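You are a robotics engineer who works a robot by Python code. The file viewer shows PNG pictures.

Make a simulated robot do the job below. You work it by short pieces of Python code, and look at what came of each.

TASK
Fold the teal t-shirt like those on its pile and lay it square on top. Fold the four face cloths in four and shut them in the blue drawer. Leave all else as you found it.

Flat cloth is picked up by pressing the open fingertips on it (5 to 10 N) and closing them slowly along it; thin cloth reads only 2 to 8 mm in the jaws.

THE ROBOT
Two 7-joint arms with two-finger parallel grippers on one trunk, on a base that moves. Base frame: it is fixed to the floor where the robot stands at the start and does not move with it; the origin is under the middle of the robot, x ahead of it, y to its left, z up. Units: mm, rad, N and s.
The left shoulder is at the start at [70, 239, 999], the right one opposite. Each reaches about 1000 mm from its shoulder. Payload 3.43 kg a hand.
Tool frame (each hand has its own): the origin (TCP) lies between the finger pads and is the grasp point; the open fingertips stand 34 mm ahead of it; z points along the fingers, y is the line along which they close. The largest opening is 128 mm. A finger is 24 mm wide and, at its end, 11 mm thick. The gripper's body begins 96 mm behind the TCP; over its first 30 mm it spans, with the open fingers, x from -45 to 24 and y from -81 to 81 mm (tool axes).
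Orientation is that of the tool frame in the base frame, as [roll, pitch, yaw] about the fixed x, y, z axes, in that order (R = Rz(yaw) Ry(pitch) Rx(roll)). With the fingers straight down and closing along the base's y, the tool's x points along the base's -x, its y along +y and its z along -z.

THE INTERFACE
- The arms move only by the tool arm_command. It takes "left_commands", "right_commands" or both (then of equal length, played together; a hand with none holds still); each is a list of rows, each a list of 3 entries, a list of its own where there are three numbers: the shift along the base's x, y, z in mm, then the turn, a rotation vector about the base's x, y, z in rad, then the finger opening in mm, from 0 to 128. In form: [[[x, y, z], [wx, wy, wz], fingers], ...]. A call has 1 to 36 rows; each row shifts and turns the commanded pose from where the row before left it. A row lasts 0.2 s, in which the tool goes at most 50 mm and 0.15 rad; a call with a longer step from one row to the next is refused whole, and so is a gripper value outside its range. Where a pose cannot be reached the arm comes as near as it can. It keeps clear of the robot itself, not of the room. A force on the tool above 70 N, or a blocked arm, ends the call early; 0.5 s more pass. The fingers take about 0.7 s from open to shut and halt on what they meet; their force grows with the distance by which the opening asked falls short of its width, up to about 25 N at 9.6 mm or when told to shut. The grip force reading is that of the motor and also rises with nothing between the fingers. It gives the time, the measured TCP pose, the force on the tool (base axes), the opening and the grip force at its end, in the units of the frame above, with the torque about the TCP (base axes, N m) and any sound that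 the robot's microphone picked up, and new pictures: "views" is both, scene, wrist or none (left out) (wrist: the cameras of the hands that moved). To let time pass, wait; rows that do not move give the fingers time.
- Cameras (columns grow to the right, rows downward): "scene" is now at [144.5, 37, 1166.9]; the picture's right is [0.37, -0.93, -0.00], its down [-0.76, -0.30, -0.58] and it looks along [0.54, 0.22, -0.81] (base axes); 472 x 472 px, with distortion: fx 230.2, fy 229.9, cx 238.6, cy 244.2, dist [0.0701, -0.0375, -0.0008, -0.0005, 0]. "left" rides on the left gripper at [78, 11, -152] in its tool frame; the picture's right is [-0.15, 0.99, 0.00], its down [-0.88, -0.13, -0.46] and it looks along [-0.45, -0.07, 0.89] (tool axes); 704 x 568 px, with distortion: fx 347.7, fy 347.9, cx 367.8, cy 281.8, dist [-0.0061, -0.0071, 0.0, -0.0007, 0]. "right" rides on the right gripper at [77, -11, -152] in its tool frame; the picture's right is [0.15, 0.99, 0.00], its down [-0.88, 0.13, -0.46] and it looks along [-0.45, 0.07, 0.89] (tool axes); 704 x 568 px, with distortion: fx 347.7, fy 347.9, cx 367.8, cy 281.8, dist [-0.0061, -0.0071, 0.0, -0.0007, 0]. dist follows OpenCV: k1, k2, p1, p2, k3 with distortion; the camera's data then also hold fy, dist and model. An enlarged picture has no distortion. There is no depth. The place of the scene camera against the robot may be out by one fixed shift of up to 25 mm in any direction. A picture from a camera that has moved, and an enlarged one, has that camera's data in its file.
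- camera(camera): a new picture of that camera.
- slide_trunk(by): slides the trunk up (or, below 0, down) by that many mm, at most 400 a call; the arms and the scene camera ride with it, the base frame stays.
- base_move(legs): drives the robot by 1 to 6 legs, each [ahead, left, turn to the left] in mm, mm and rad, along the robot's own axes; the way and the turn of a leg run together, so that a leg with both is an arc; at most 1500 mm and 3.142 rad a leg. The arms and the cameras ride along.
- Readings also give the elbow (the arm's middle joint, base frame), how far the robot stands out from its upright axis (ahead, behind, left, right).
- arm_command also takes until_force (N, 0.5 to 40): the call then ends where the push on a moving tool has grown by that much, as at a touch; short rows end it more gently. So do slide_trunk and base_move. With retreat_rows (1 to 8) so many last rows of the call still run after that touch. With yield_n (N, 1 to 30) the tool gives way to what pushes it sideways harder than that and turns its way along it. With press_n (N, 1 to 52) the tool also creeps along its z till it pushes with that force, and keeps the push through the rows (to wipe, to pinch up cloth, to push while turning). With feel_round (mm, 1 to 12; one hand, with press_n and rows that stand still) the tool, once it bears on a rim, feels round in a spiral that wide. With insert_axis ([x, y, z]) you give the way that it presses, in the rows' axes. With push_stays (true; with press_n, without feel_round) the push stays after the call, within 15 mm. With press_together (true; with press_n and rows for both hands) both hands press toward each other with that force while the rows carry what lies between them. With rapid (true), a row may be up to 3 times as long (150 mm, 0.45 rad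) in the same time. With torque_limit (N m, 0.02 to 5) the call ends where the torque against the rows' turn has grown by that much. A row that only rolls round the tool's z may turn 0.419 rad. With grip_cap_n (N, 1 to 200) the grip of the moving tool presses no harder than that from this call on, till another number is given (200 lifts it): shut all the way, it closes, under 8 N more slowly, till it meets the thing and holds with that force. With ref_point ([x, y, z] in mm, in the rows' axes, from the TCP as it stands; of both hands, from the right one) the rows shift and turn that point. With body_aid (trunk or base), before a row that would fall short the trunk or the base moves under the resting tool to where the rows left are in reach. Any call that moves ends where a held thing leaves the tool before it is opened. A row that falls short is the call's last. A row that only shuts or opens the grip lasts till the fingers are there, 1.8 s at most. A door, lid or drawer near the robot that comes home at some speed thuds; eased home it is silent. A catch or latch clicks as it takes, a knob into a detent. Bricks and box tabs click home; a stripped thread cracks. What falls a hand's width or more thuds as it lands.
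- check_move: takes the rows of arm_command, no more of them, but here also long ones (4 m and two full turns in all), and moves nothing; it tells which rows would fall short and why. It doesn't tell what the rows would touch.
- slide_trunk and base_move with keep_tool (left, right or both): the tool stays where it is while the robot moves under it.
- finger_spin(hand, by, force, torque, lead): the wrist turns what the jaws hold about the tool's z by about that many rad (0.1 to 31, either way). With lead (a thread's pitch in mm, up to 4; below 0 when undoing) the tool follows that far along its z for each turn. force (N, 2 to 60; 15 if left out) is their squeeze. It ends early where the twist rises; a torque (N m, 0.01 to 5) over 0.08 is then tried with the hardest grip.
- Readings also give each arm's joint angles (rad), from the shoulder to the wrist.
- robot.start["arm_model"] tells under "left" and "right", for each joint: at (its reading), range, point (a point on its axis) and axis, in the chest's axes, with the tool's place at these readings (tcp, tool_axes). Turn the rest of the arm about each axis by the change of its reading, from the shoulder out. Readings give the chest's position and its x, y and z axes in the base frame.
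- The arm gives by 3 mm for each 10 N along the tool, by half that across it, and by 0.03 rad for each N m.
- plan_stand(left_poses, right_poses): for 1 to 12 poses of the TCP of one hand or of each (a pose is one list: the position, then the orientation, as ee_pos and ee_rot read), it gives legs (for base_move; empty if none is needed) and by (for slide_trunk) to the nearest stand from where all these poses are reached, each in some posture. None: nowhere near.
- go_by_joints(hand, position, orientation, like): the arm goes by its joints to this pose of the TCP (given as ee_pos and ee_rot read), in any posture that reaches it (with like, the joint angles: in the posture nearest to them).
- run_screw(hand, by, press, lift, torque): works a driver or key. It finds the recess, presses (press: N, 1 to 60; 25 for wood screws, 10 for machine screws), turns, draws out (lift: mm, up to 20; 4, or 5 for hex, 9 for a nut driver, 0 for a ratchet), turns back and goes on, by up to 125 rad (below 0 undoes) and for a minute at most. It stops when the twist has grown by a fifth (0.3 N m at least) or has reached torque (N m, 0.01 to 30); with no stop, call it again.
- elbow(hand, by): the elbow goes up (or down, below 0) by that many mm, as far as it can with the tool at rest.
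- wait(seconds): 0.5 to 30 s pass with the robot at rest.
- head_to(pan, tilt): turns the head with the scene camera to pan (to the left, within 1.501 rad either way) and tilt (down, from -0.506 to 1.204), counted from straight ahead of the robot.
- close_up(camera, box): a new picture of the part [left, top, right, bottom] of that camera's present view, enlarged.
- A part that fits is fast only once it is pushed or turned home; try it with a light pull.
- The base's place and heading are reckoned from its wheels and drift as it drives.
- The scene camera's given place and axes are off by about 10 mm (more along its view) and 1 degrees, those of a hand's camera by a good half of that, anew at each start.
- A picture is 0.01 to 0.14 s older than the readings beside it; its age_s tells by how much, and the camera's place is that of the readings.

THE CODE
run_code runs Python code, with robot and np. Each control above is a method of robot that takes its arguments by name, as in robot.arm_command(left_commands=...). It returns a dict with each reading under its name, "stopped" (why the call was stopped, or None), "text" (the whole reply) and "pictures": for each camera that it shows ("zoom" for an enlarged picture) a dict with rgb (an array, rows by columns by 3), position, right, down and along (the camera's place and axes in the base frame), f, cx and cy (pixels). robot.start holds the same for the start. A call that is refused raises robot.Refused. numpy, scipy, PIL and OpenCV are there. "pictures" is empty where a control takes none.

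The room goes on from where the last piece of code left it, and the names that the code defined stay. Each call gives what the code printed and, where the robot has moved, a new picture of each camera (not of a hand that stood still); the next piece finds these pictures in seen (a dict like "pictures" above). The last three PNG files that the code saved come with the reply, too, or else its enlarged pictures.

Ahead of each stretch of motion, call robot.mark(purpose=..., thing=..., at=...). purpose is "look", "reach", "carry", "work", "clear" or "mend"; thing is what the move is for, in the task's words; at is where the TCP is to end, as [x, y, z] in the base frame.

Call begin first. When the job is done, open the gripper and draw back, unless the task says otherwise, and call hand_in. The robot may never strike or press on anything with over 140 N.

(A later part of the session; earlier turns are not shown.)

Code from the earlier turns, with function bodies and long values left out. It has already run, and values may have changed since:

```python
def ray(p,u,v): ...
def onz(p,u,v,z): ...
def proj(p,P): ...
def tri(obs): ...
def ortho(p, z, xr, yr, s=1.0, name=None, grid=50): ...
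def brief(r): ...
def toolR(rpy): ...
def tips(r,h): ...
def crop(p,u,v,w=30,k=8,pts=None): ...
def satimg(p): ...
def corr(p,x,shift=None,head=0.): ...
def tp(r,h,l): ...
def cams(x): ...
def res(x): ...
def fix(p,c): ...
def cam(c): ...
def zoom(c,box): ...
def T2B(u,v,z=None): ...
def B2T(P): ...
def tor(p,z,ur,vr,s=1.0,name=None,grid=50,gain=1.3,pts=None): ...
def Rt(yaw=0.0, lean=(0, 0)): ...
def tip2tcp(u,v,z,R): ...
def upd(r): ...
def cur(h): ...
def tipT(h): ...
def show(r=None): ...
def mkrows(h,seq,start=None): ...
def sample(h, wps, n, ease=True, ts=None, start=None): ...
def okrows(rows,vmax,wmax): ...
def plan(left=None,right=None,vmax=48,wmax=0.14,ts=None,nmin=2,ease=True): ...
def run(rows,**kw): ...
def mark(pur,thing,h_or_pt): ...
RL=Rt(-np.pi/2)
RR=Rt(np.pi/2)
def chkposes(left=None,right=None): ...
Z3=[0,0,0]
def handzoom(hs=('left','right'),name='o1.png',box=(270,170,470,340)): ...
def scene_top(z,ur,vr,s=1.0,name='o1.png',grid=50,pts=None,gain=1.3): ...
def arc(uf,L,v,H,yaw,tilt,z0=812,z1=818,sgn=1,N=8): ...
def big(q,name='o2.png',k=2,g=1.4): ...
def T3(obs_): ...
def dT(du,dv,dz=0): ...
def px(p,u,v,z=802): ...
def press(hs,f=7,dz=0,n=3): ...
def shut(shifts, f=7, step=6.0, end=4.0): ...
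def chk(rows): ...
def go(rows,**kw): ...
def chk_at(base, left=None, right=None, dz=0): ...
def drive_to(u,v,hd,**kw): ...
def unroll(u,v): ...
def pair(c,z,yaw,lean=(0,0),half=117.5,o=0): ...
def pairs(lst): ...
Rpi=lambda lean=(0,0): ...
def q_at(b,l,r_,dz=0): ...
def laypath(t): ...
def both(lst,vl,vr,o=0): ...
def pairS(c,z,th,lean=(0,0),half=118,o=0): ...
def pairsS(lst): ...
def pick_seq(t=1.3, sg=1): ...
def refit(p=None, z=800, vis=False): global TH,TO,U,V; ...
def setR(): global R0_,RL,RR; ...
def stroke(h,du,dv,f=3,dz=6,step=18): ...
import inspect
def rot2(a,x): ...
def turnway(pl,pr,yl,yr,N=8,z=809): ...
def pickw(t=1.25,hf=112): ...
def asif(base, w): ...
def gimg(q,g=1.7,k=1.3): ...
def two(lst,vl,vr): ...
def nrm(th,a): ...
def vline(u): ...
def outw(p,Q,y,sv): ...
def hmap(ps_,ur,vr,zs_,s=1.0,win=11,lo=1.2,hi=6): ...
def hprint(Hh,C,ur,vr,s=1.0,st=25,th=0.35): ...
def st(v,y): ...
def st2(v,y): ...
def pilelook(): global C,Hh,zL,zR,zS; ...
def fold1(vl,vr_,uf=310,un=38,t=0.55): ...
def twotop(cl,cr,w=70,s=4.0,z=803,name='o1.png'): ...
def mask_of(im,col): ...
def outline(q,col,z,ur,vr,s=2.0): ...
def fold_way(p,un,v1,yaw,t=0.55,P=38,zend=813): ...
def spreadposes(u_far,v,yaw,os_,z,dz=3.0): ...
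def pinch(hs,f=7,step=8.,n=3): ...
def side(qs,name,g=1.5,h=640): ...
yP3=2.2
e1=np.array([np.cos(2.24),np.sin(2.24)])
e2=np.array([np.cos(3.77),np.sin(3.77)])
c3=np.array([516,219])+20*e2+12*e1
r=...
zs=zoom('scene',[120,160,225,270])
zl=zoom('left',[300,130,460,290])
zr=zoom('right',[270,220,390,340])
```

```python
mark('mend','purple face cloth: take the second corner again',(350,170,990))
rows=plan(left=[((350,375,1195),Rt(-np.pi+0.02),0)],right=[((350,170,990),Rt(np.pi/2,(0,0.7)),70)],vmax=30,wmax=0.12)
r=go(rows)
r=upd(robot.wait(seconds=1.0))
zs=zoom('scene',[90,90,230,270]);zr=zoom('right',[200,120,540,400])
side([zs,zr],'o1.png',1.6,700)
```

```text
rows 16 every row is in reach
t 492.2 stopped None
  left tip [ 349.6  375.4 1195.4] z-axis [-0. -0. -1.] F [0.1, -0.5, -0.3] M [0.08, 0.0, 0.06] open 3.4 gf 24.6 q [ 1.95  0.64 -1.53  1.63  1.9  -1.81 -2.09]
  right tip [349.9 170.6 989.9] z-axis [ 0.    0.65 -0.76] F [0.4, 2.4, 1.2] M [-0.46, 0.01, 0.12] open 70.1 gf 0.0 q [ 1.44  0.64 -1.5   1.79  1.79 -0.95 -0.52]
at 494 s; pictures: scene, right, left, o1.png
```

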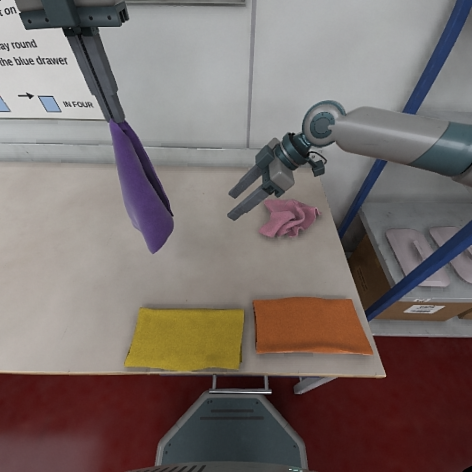

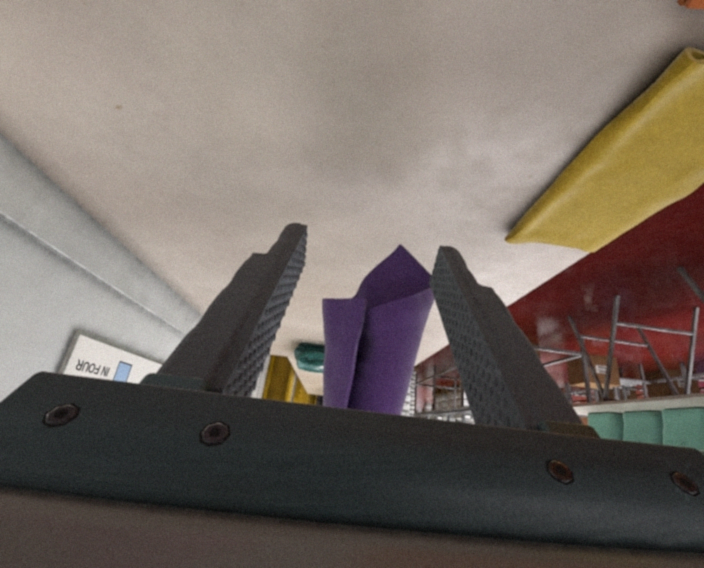

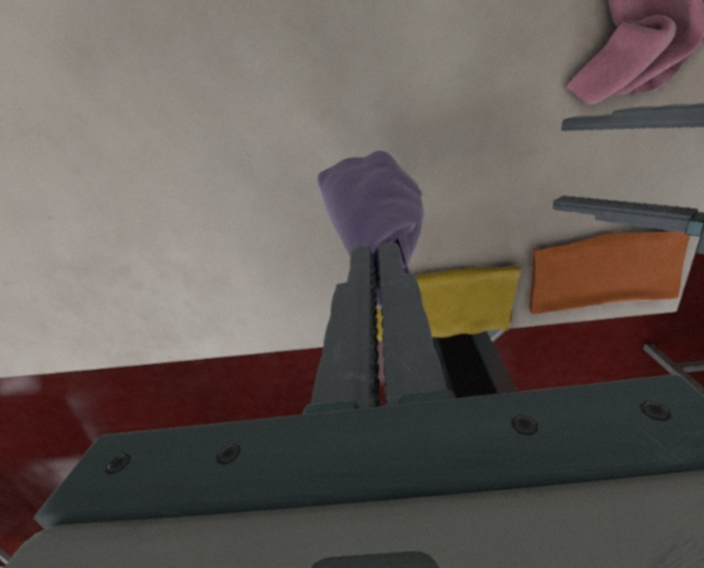

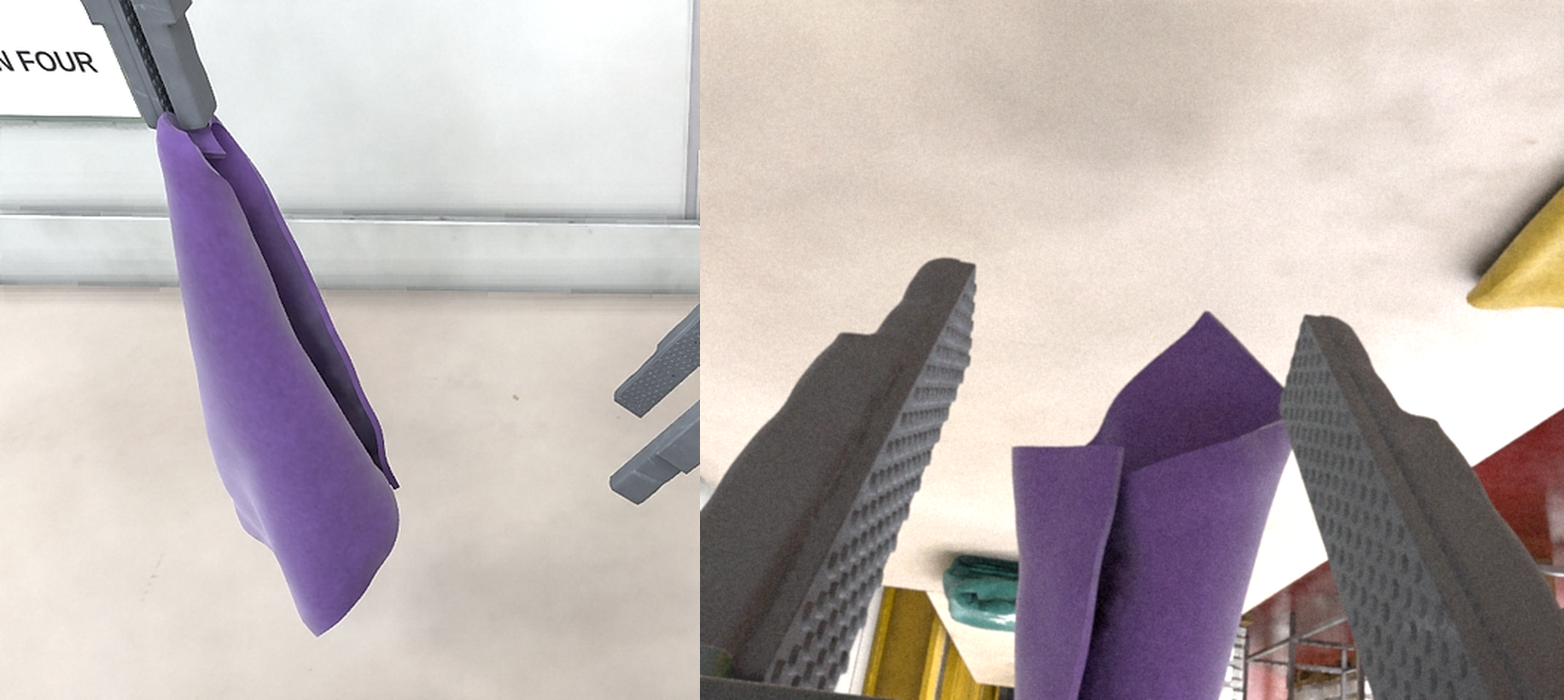

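```python
ks=472/700;kr=zr['rgb'].shape[0]/700
P2=T3([(zs,398*ks,487*ks),(zr,(1122-700)*kr,447*kr)]);print('P2',P2)
print('P4',T3([(zs,318*ks,635*ks),(zr,(1207-700)*kr,313*kr)]))
zl=zoom('left',[310,140,440,280]);zs2=zoom('scene',[135,170,195,240]);zr2=zoom('right',[310,260,440,400])
side([zs2,zl],'o1.png',1.8,700);side([zr2],'o2.png',2.0,700)
print(B2T(zs['position']),B2T(zr['position']))
```

```text
P2 (array([338.6, 323.1, 958.6]), [0.1, 0.1])
P4 (array([295.6, 398.5, 848. ]), [1.6, 1.6])
[ -87.527  153.311 1401.842] [ 361.101    0.846 1077.209]
at 494 s; pictures: o1.png, o2.png
```

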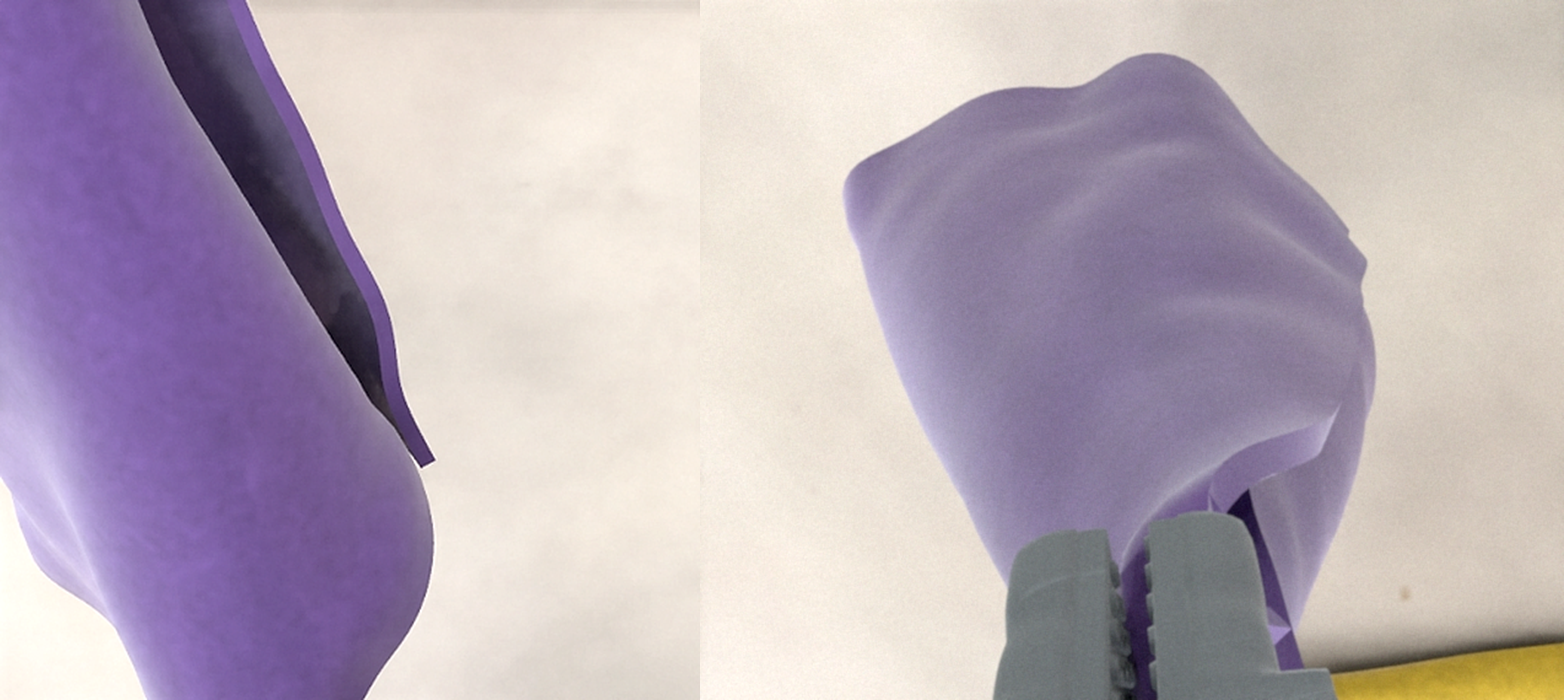

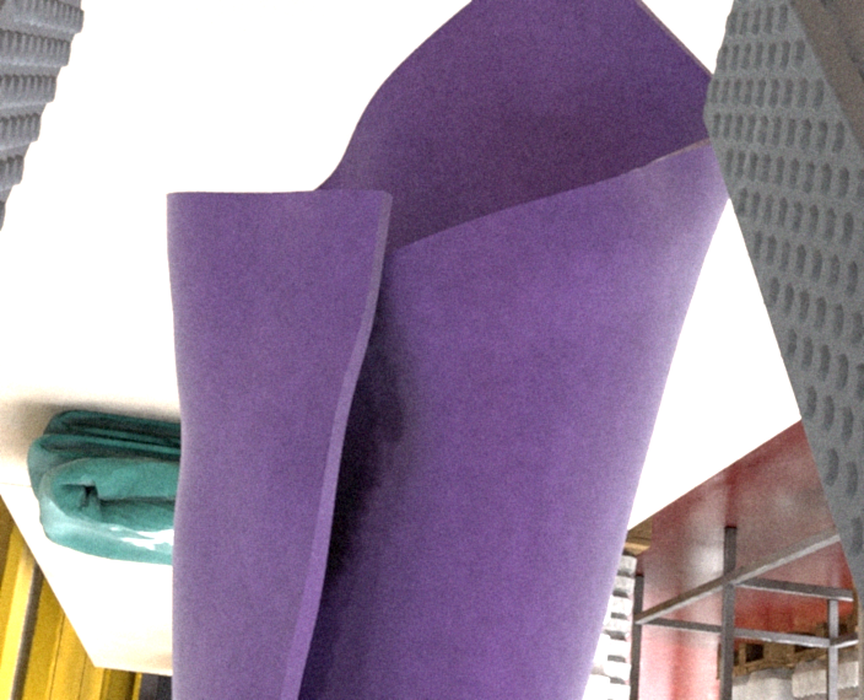

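```python
az=np.radians(42);da=np.array([np.cos(az),np.sin(az),0]);nb=np.array([-np.sin(az),np.cos(az),0]);Rg=Rt(az,(1.25*da[0],1.25*da[1]))
p2=P2[0];pre=p2-45*da+[0,0,14]-6*nb
mark('mend','purple face cloth: take the second corner again',tuple(p2))
r=go(plan(right=[(tuple((tipT('right')+pre)/2+[-18,-8,0]),Rt((az+np.pi/2)/2,(0.4,0.87)),50),(tuple(pre),Rg,36)],vmax=36))
zs3=zoom('scene',[135,170,205,250]);zr3=zoom('right',[270,150,480,380])
side([zs3,zr3],'o1.png',1.8,700)
```

```text
rows 9 every row is in reach
t 496.5 stopped None
  left tip [ 350.   375.9 1195.1] z-axis [-0. -0. -1.] F [0.2, -0.5, 0.0] M [0.08, 0.02, 0.06] open 3.4 gf 24.9 q [ 1.95  0.64 -1.53  1.62  1.89 -1.81 -2.09]
  right tip [308.9 288.8 972.2] z-axis [ 0.71  0.63 -0.31] F [-1.6, 1.7, -0.2] M [-0.13, -0.02, -0.43] open 35.3 gf 0.1 q [ 0.78  0.39 -1.3   2.25 -0.06 -1.12  0.96]
at 497 s; pictures: scene, right, o1.png
```

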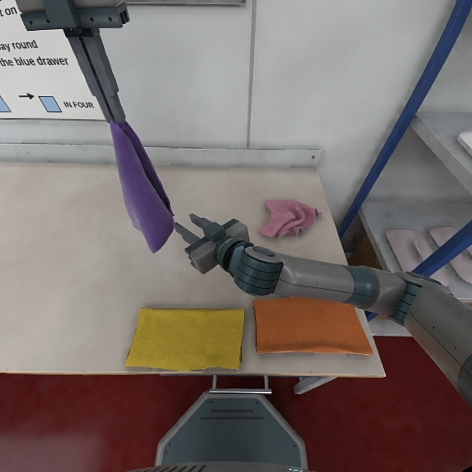

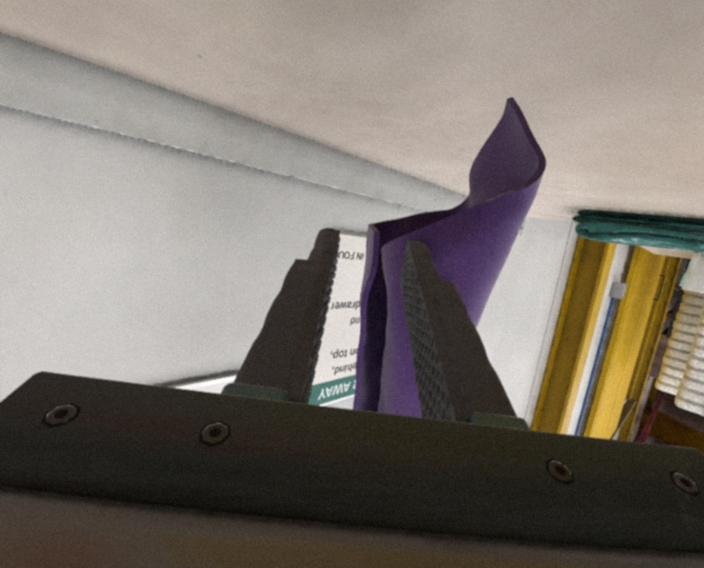

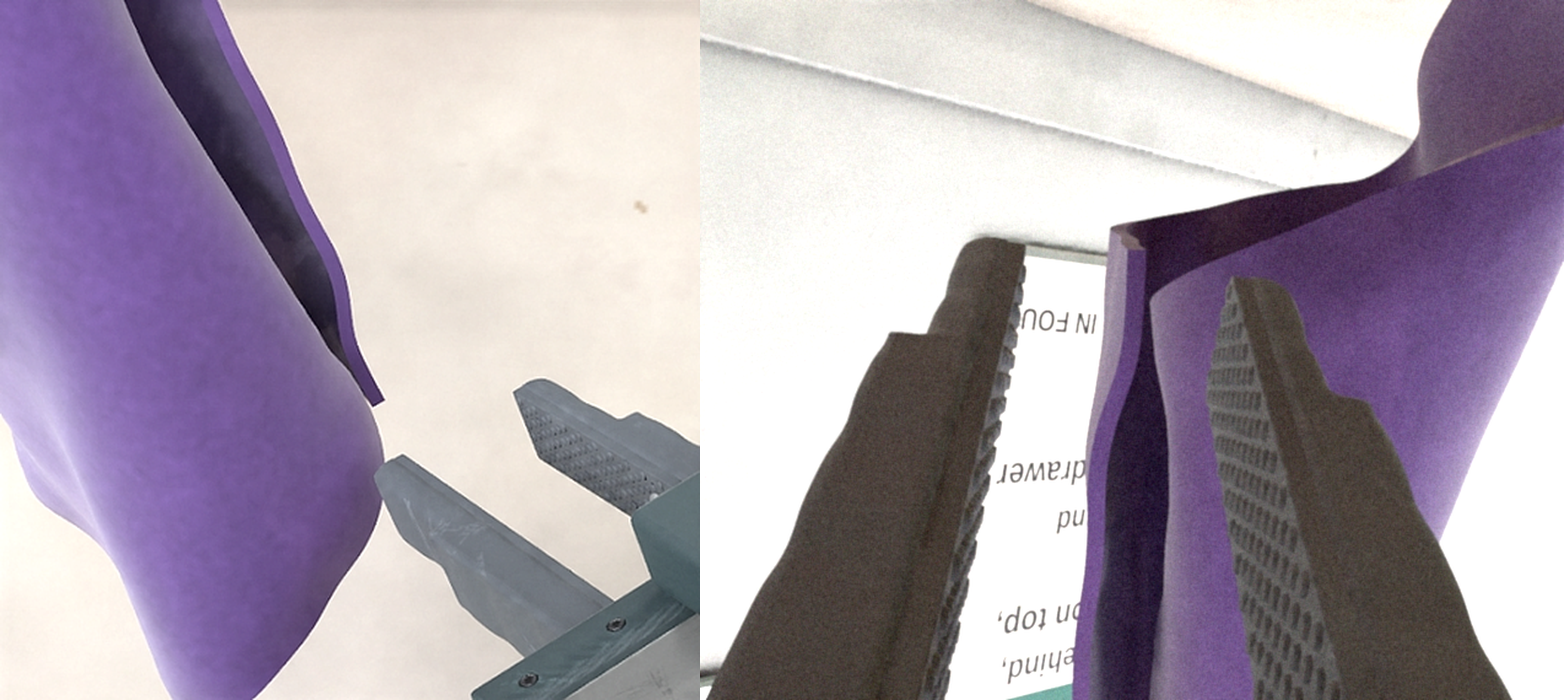

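```python
k2=zr2['rgb'].shape[0]/700;k3=zr3['rgb'].shape[0]/700
P2b=T3([(zr2,388*k2,192*k2),(zr3,(1137-700)*k3,249*k3),(zs3,379*ks,403*ks)]);print(P2b)
def curve_match(qa,pa,qb,cb):
    cb=np.array(cb,float);t=np.linspace(0,len(cb)-1,120);pts=np.c_[np.interp(t,range(len(cb)),cb[:,0]),np.interp(t,range(len(cb)),cb[:,1])]
    res=[T3([(qa,*pa),(qb,*p)]) for p in pts];i=int(np.argmin([x[1][0] for x in res]));return res[i]
cb=[((x-700)*k3,y*k3) for x,y in [(1152,300),(1185,275),(1290,232),(1400,183),(1560,127)]]
for p in [(400,250),(450,230),(500,213),(560,195),(620,177),(705,142)]:
    m=curve_match(zr2,(p[0]*k2,p[1]*k2),zr3,cb);d=m[0]-P2b[0];print(m,'along %.0f side %.0f up %.0f'%(d@da,d@nb,d[2]))
m=T3([(zr2,170*k2,193*k2),(zr3,(1112-700)*k3,228*k3)]);d=m[0]-P2b[0];print('flap bend',m,d@da,d@nb,d[2])
d=tipT('right')-P2b[0];print('tip',d@da,d@nb,d[2])
```

```text
(array([339.1, 323. , 958.6]), [0.6, 0.5, 0.6])
(array([334.8, 325.4, 969. ]), [0.0, 0.0]) along -2 side 5 up 10
(array([325.9, 320.6, 965.2]), [0.0, 0.0]) along -11 side 7 up 7
(array([317.2, 314.5, 962.4]), [0.0, 0.0]) along -22 side 8 up 4
(array([305.9, 313.5, 957.4]), [0.0, 0.0]) along -31 side 15 up -1
(array([294.2, 314.2, 951.6]), [0.0, 0.0]) along -39 side 24 up -7
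(array([267.9, 349.9, 926.1]), [0.0, 0.0]) along -35 side 68 up -32
flap bend (array([382.8, 355.9, 953.8]), [0.6, 0.6]) 54.48982582256854 -4.791542739675844 -4.800000000000068
tip -45.36211740351361 -5.1767476112741315 13.613361989799273
at 497 s; pictures: none, as the robot has not moved
```

```python
p2=P2b[0];t1=p2-8*da-15.5*nb+[0,0,9]
r=go(plan(right=[(tuple(p2-30*da-18*nb+[0,0,11]),Rg,36),(tuple(t1),Rg,36)],vmax=12))
zs4=zoom('scene',[135,170,205,250]);zr4=zoom('right',[300,160,480,330])
side([zs4,zr4],'o1.png',2.0,700)
```

```text
rows 4 every row is in reach
t 498.1 stopped None
  left tip [ 349.8  376.  1195.2] z-axis [-0. -0. -1.] F [-0.4, -0.3, 0.2] M [0.05, -0.09, 0.07] open 3.4 gf 25.0 q [ 1.95  0.64 -1.53  1.62  1.89 -1.81 -2.09]
  right tip [343.5 306.1 967.2] z-axis [ 0.7   0.63 -0.32] F [-1.8, 1.8, -0.5] M [-0.1, -0.05, -0.46] open 35.3 gf 0.0 q [ 0.8   0.35 -1.28  2.13 -0.02 -1.04  0.95]
at 499 s; pictures: scene, right, o1.png
```

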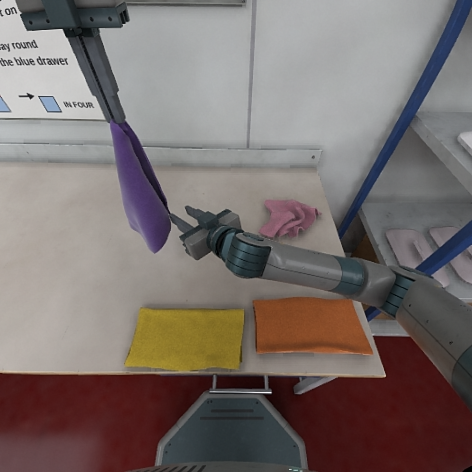

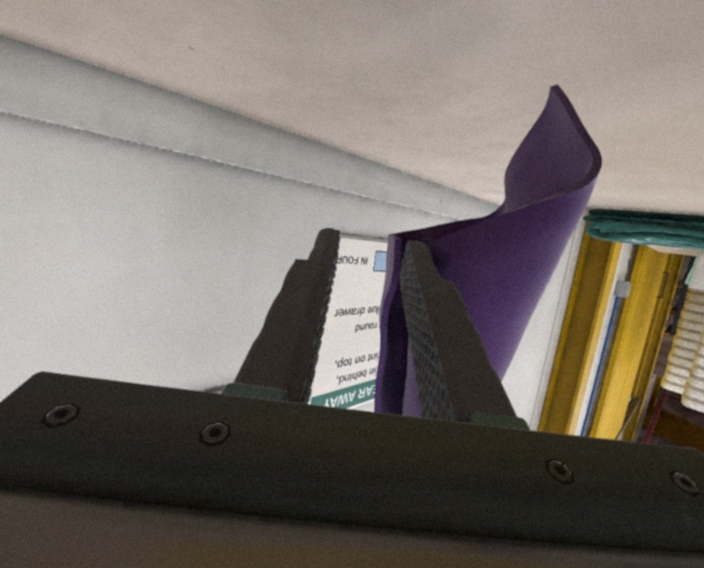

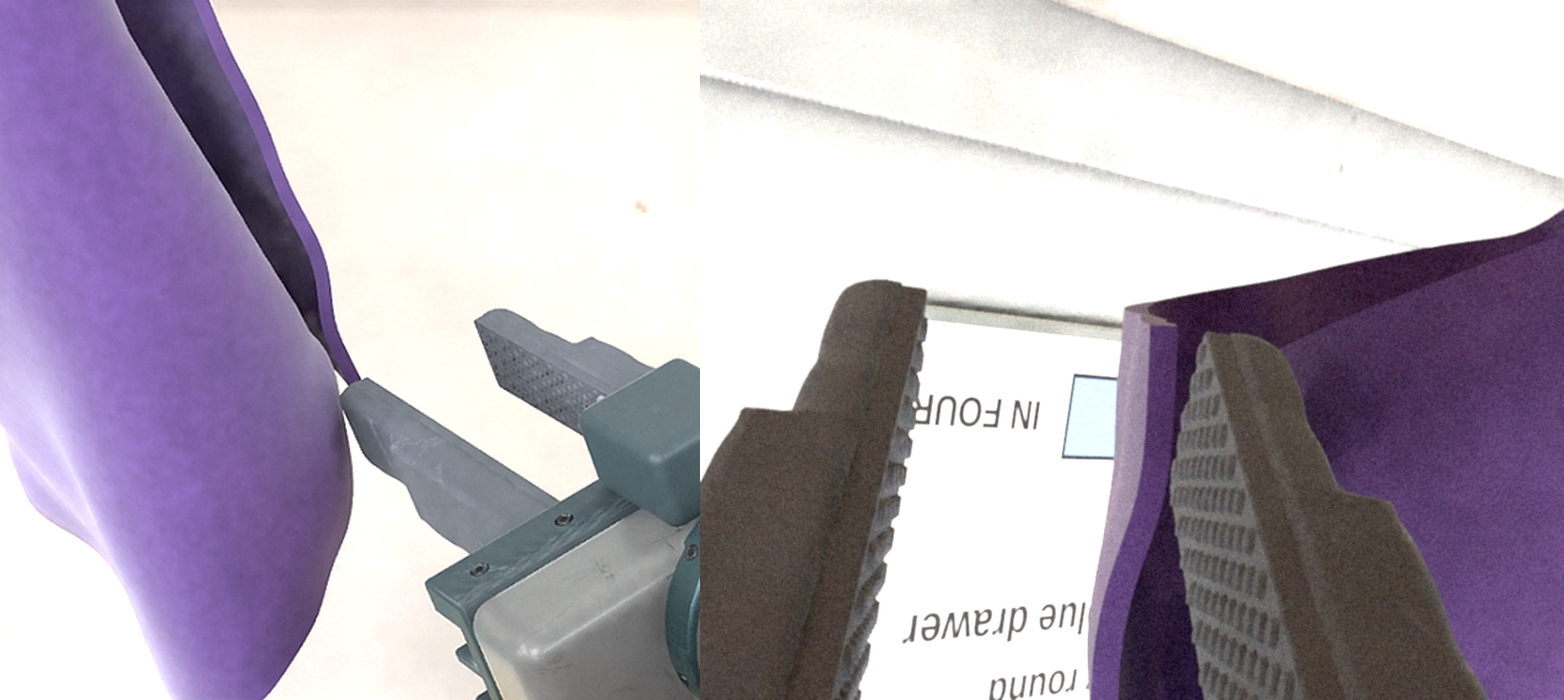

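```python
d1=[(9,4,-1),(10,3,-1),(10,1,-1)]
r=go({'right':[[dT(*(a*da+s*nb)[:2],z),Z3,36] for a,s,z in d1]})
zs4=zoom('scene',[135,170,205,250]);zr4=zoom('right',[300,160,480,330])
side([zs4,zr4],'o1.png',2.0,700)
```

```text
rows 3 every row is in reach
t 500.7 stopped None
  left tip [ 349.8  376.2 1195.2] z-axis [-0. -0. -1.] F [-0.1, -0.3, 0.1] M [0.07, -0.03, 0.07] open 3.4 gf 24.7 q [ 1.95  0.64 -1.53  1.62  1.89 -1.81 -2.09]
  right tip [360.3 331.6 964.2] z-axis [ 0.7   0.64 -0.32] F [-2.3, 1.8, -0.6] M [-0.08, -0.09, -0.52] open 35.3 gf 0.1 q [ 0.83  0.3  -1.29  2.04 -0.02 -1.02  0.95]
at 501 s; pictures: scene, right, o1.png
```

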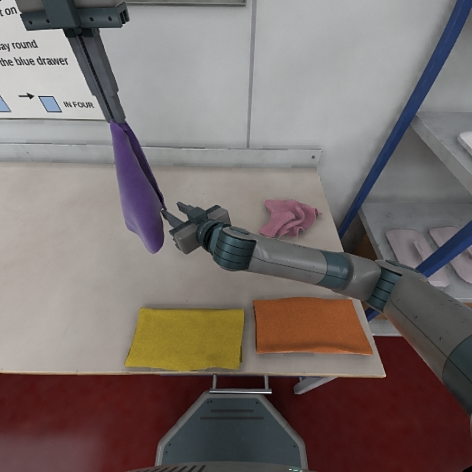

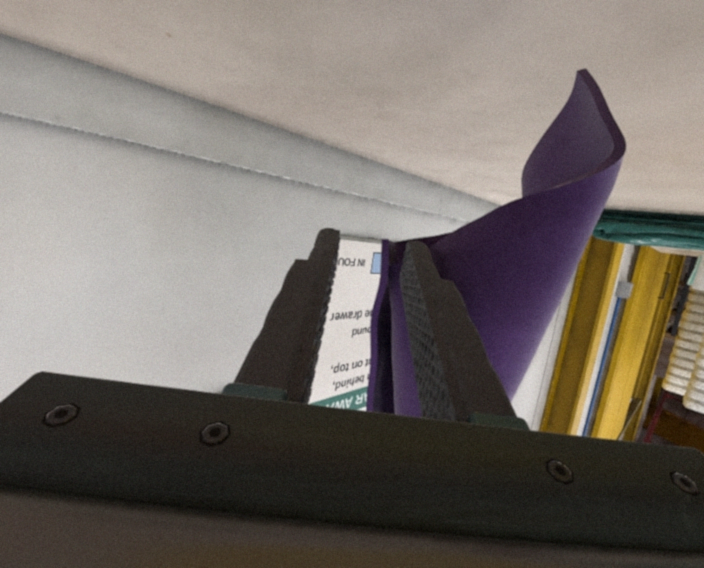

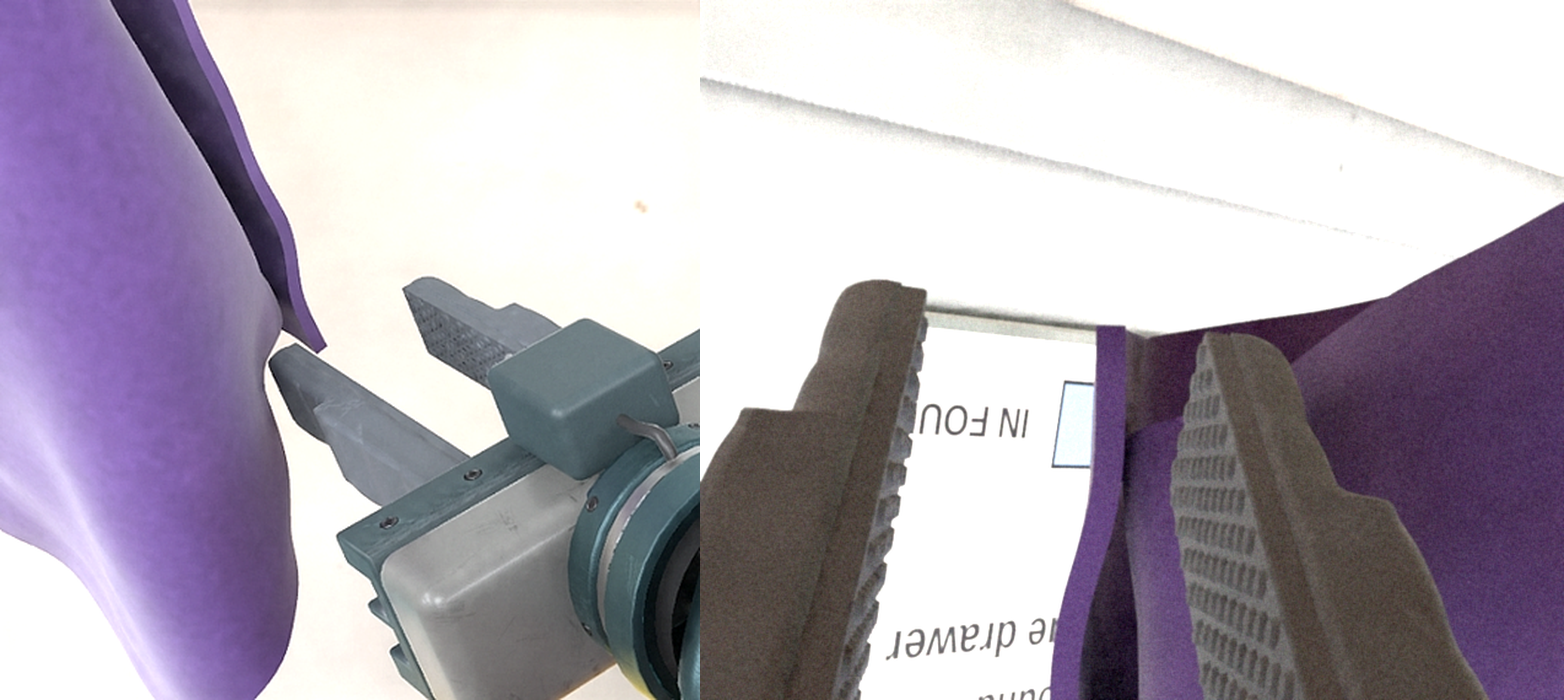

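```python
k4=zr4['rgb'].shape[0]/700
m=T3([(zs4,323*ks,348*ks),(zr4,(1110-700)*k4,326*k4)]);print(m)
def rel(h,p):
    P,R,_=cur(h);return (R.T@(T2B(*p)-P)-[0,0,34]).round(1)
print('corner in tool axes from tip',rel('right',m[0]))
```

```text
(array([366.2, 346.9, 954.4]), [0.4, 0.4])
corner in tool axes from tip [ 4.7  7.4 17. ]
at 501 s; pictures: none, as the robot has not moved
```

```python
cbs=[(x*ks,y*ks) for x,y in [(379,403),(350,345),(335,272),(297,200),(262,110),(218,5)]]
for p in [(378,280),(352,380),(328,490),(312,600),(295,690)]:
    m=curve_match(zr2,(p[0]*k2,p[1]*k2),zs3,cbs);print('edge',m)
# side offset of the inner fold's silhouette (scene view) from the edge, at the edge's range
def ray(q,x,y):
    a=px(q,x,y,900);o=B2T(q['position']);return o,(a-o)/np.linalg.norm(a-o)
for (xe,ye),(xs,ys) in [((340,340),(330,347)),((325,275),(292,293)),((288,203),(240,230)),((252,112),(192,140))]:
    o,d1_=ray(zs3,xe*ks,ye*ks);_,d2_=ray(zs3,xs*ks,ys*ks);print('gap',np.linalg.norm(d1_-d2_)*590)
```

```text
edge (array([338.5, 325.5, 975.8]), [0.1, 0.1])
edge (array([341.1, 326.6, 995.9]), [0.0, 0.0])
edge (array([ 343.1,  328. , 1017. ]), [0.1, 0.1])
edge (array([ 343.4,  331.1, 1036.7]), [0.1, 0.1])
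edge (array([ 344.4,  332.5, 1052.6]), [0.0, 0.0])
Traceback (most recent call last):
  File "code28", line 3, in px
    def px(p,u,v,z=802): return B2T(onz(p,u,v,z)).round(1)
                                    ~~~^^^^^^^^^
  File "code2", line 12, in onz
    o,w=ray(p,u,v); return o+w*(z-o[2])/w[2]
        ~~~^^^^^^^
  File "code152", line 6, in ray
    a=px(q,x,y,900);o=B2T(q['position']);return o,(a-o)/np.linalg.norm(a-o)
  File "code28", line 3, in px
    def px(p,u,v,z=802): return B2T(onz(p,u,v,z)).round(1)
                                    ~~~^^^^^^^^^
RecursionError: maximum recursion depth exceeded
at 501 s; pictures: none, as the robot has not moved
```

```python
import linecache,ast
src=''.join(linecache.getlines('code2'))
for nd in ast.parse(src).body:
    if isinstance(nd,ast.FunctionDef) and nd.name=='ray': exec(ast.get_source_segment(src,nd));print(ast.get_source_segment(src,nd))
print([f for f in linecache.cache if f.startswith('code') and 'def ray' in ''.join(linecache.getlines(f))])
print(px(zs3,100,100,900))
for (xe,ye),(xs,ys) in [((340,340),(330,347)),((325,275),(292,293)),((288,203),(240,230)),((252,112),(192,140))]:
    a=ray(zs3,xe*ks,ye*ks)[1];b=ray(zs3,xs*ks,ys*ks)[1];print('gap',np.linalg.norm(a/np.linalg.norm(a)-b/np.linalg.norm(b))*590)
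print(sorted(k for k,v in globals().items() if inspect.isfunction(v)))
```

```text
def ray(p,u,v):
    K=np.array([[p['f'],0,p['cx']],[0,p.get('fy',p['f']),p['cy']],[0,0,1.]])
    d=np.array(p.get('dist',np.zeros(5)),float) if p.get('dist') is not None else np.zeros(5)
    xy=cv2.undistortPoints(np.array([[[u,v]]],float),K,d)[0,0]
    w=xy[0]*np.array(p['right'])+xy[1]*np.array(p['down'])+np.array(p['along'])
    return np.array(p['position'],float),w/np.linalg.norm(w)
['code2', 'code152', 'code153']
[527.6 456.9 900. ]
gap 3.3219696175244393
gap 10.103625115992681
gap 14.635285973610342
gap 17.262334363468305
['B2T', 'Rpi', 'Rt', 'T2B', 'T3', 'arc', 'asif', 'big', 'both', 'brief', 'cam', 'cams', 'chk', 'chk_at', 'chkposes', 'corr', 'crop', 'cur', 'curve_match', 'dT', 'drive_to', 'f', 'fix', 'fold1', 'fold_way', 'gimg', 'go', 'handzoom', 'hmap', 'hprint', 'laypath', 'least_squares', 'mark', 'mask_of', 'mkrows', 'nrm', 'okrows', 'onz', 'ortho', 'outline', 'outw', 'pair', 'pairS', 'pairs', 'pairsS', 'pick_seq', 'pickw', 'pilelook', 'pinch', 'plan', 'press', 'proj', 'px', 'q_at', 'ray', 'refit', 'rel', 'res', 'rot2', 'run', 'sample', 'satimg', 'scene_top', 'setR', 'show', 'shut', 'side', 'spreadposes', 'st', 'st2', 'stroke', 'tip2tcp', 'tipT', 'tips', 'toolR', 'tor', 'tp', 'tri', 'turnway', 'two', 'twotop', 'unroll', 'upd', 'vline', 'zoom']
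at 501 s; pictures: none, as the robot has not moved
```

```python
az=np.radians(30);da=np.array([np.cos(az),np.sin(az),0]);nb=np.array([-np.sin(az),np.cos(az),0]);Rg2=Rt(az,(1.3*da[0],1.3*da[1]))
E=np.array([343.4,331,1035.]);p=tipT('right')
r=go(plan(right=[((332,300,972),Rg,36),((328,301,1005),Rt(np.radians(36),(1.27*0.81,1.27*0.59)),32),(tuple(E-22*da-12*nb),Rg2,30)],vmax=22))
r=upd(robot.wait(seconds=0.8))
zs4=zoom('scene',[125,150,205,240]);zr4=zoom('right',[290,150,490,380])
side([zs4,zr4],'o1.png',2.0,700)
```

```text
rows 7 every row is in reach
t 503.2 stopped None
  left tip [ 349.9  376.3 1195.2] z-axis [-0. -0. -1.] F [-0.2, -0.4, 0.0] M [0.06, -0.05, 0.07] open 3.4 gf 25.3 q [ 1.95  0.64 -1.53  1.62  1.89 -1.81 -2.09]
  right tip [ 330.5  309.4 1035. ] z-axis [ 0.83  0.48 -0.27] F [-2.2, 1.5, -1.0] M [-0.04, -0.11, -0.49] open 31.3 gf 0.0 q [ 0.81  0.19 -1.25  2.23 -0.18 -1.44  0.97]
at 505 s; pictures: scene, right, o1.png
```

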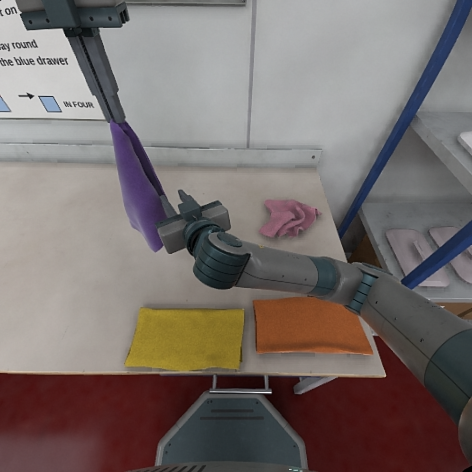

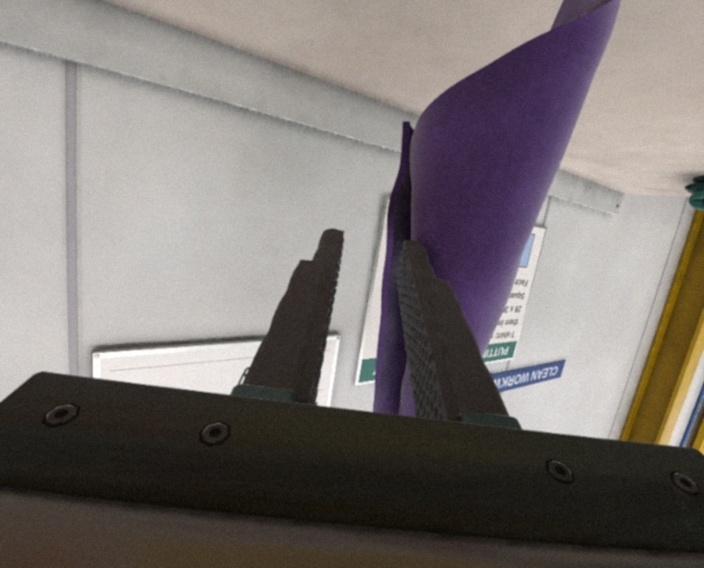

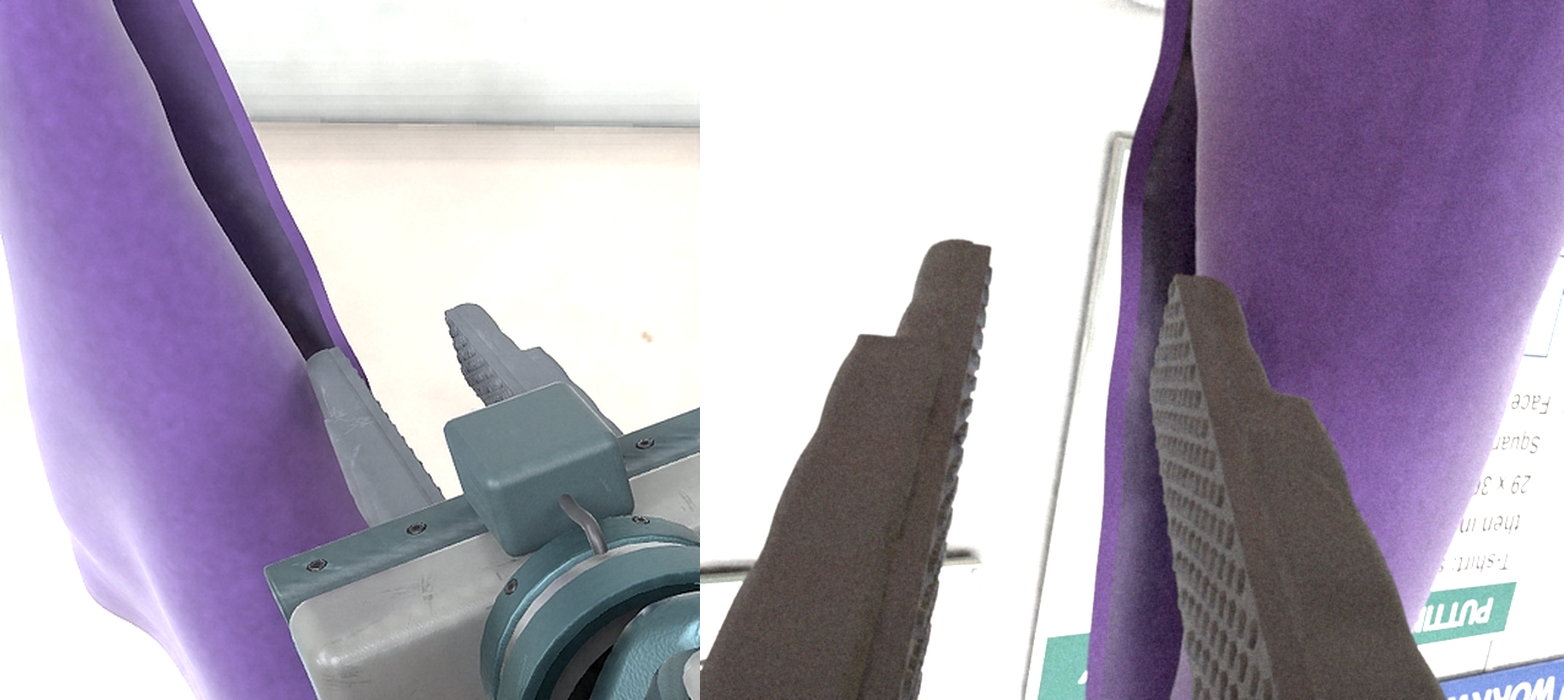

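```python
d1=[(15,1,0),(15,1,0),(15,0,0)]
r=go({'right':[[dT(*(a*da+s*nb)[:2],z),Z3,30] for a,s,z in d1]})
zs4=zoom('scene',[125,150,205,240]);zr4=zoom('right',[290,110,490,380])
side([zs4,zr4],'o1.png',2.0,700)
```

```text
rows 3 every row is in reach
t 505.8 stopped None
  left tip [ 350.   376.5 1195. ] z-axis [-0. -0. -1.] F [-0.2, -0.1, -0.3] M [0.01, -0.05, 0.06] open 3.4 gf 25.5 q [ 1.95  0.64 -1.53  1.62  1.9  -1.81 -2.09]
  right tip [ 368.3  333.5 1035.4] z-axis [ 0.83  0.48 -0.27] F [-2.0, 1.3, -1.3] M [0.01, -0.12, -0.43] open 31.3 gf 0.0 q [ 0.85  0.15 -1.23  2.1  -0.14 -1.35  0.98]
at 507 s; pictures: scene, right, o1.png
```

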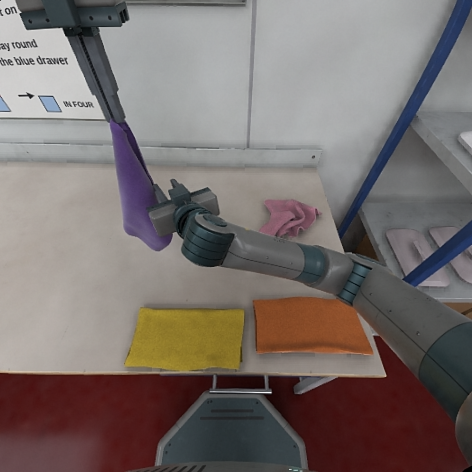

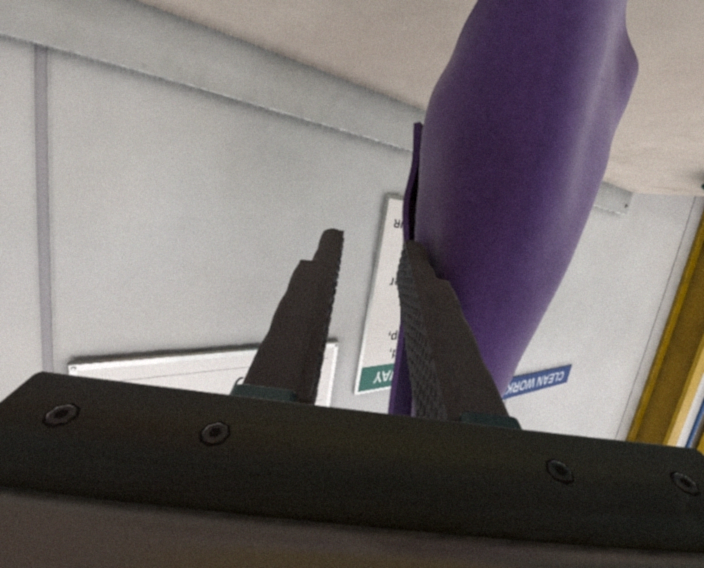

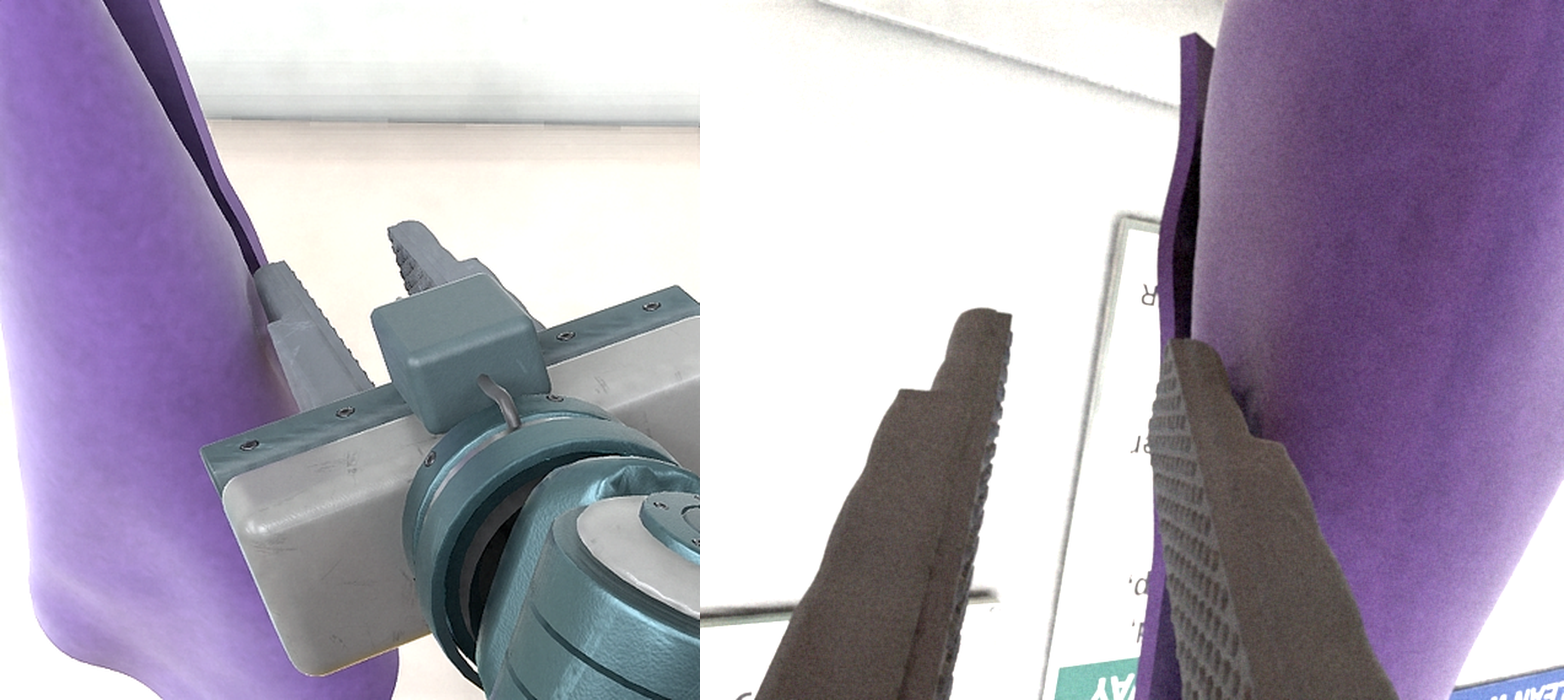

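```python
r=go(plan(right=[((325,303,1040),Rg2,30),((318,312,1080),Rg2,30),((318,326,1118),Rg2,30)],vmax=25))
r=upd(robot.wait(seconds=0.8))
zs4=zoom('scene',[95,105,195,225]);zr4=zoom('right',[270,40,520,420]);zl4=zoom('left',[320,140,450,330])
side([zs4,zr4],'o1.png',1.8,760);side([zl4],'o2.png',1.8,700)
```

```text
rows 7 every row is in reach
t 509.2 stopped None
  left tip [ 349.9  376.4 1194.9] z-axis [-0. -0. -1.] F [0.0, 0.0, 0.5] M [-0.01, 0.0, 0.06] open 3.4 gf 25.0 q [ 1.95  0.64 -1.53  1.62  1.9  -1.81 -2.09]
  right tip [ 317.8  325.8 1117.6] z-axis [ 0.83  0.48 -0.27] F [-1.8, 1.3, -1.0] M [-0.01, -0.09, -0.39] open 31.3 gf 0.1 q [ 0.94  0.07 -1.18  2.29 -0.05 -1.64  0.93]
at 513 s; pictures: scene, right, o1.png, o2.png
```

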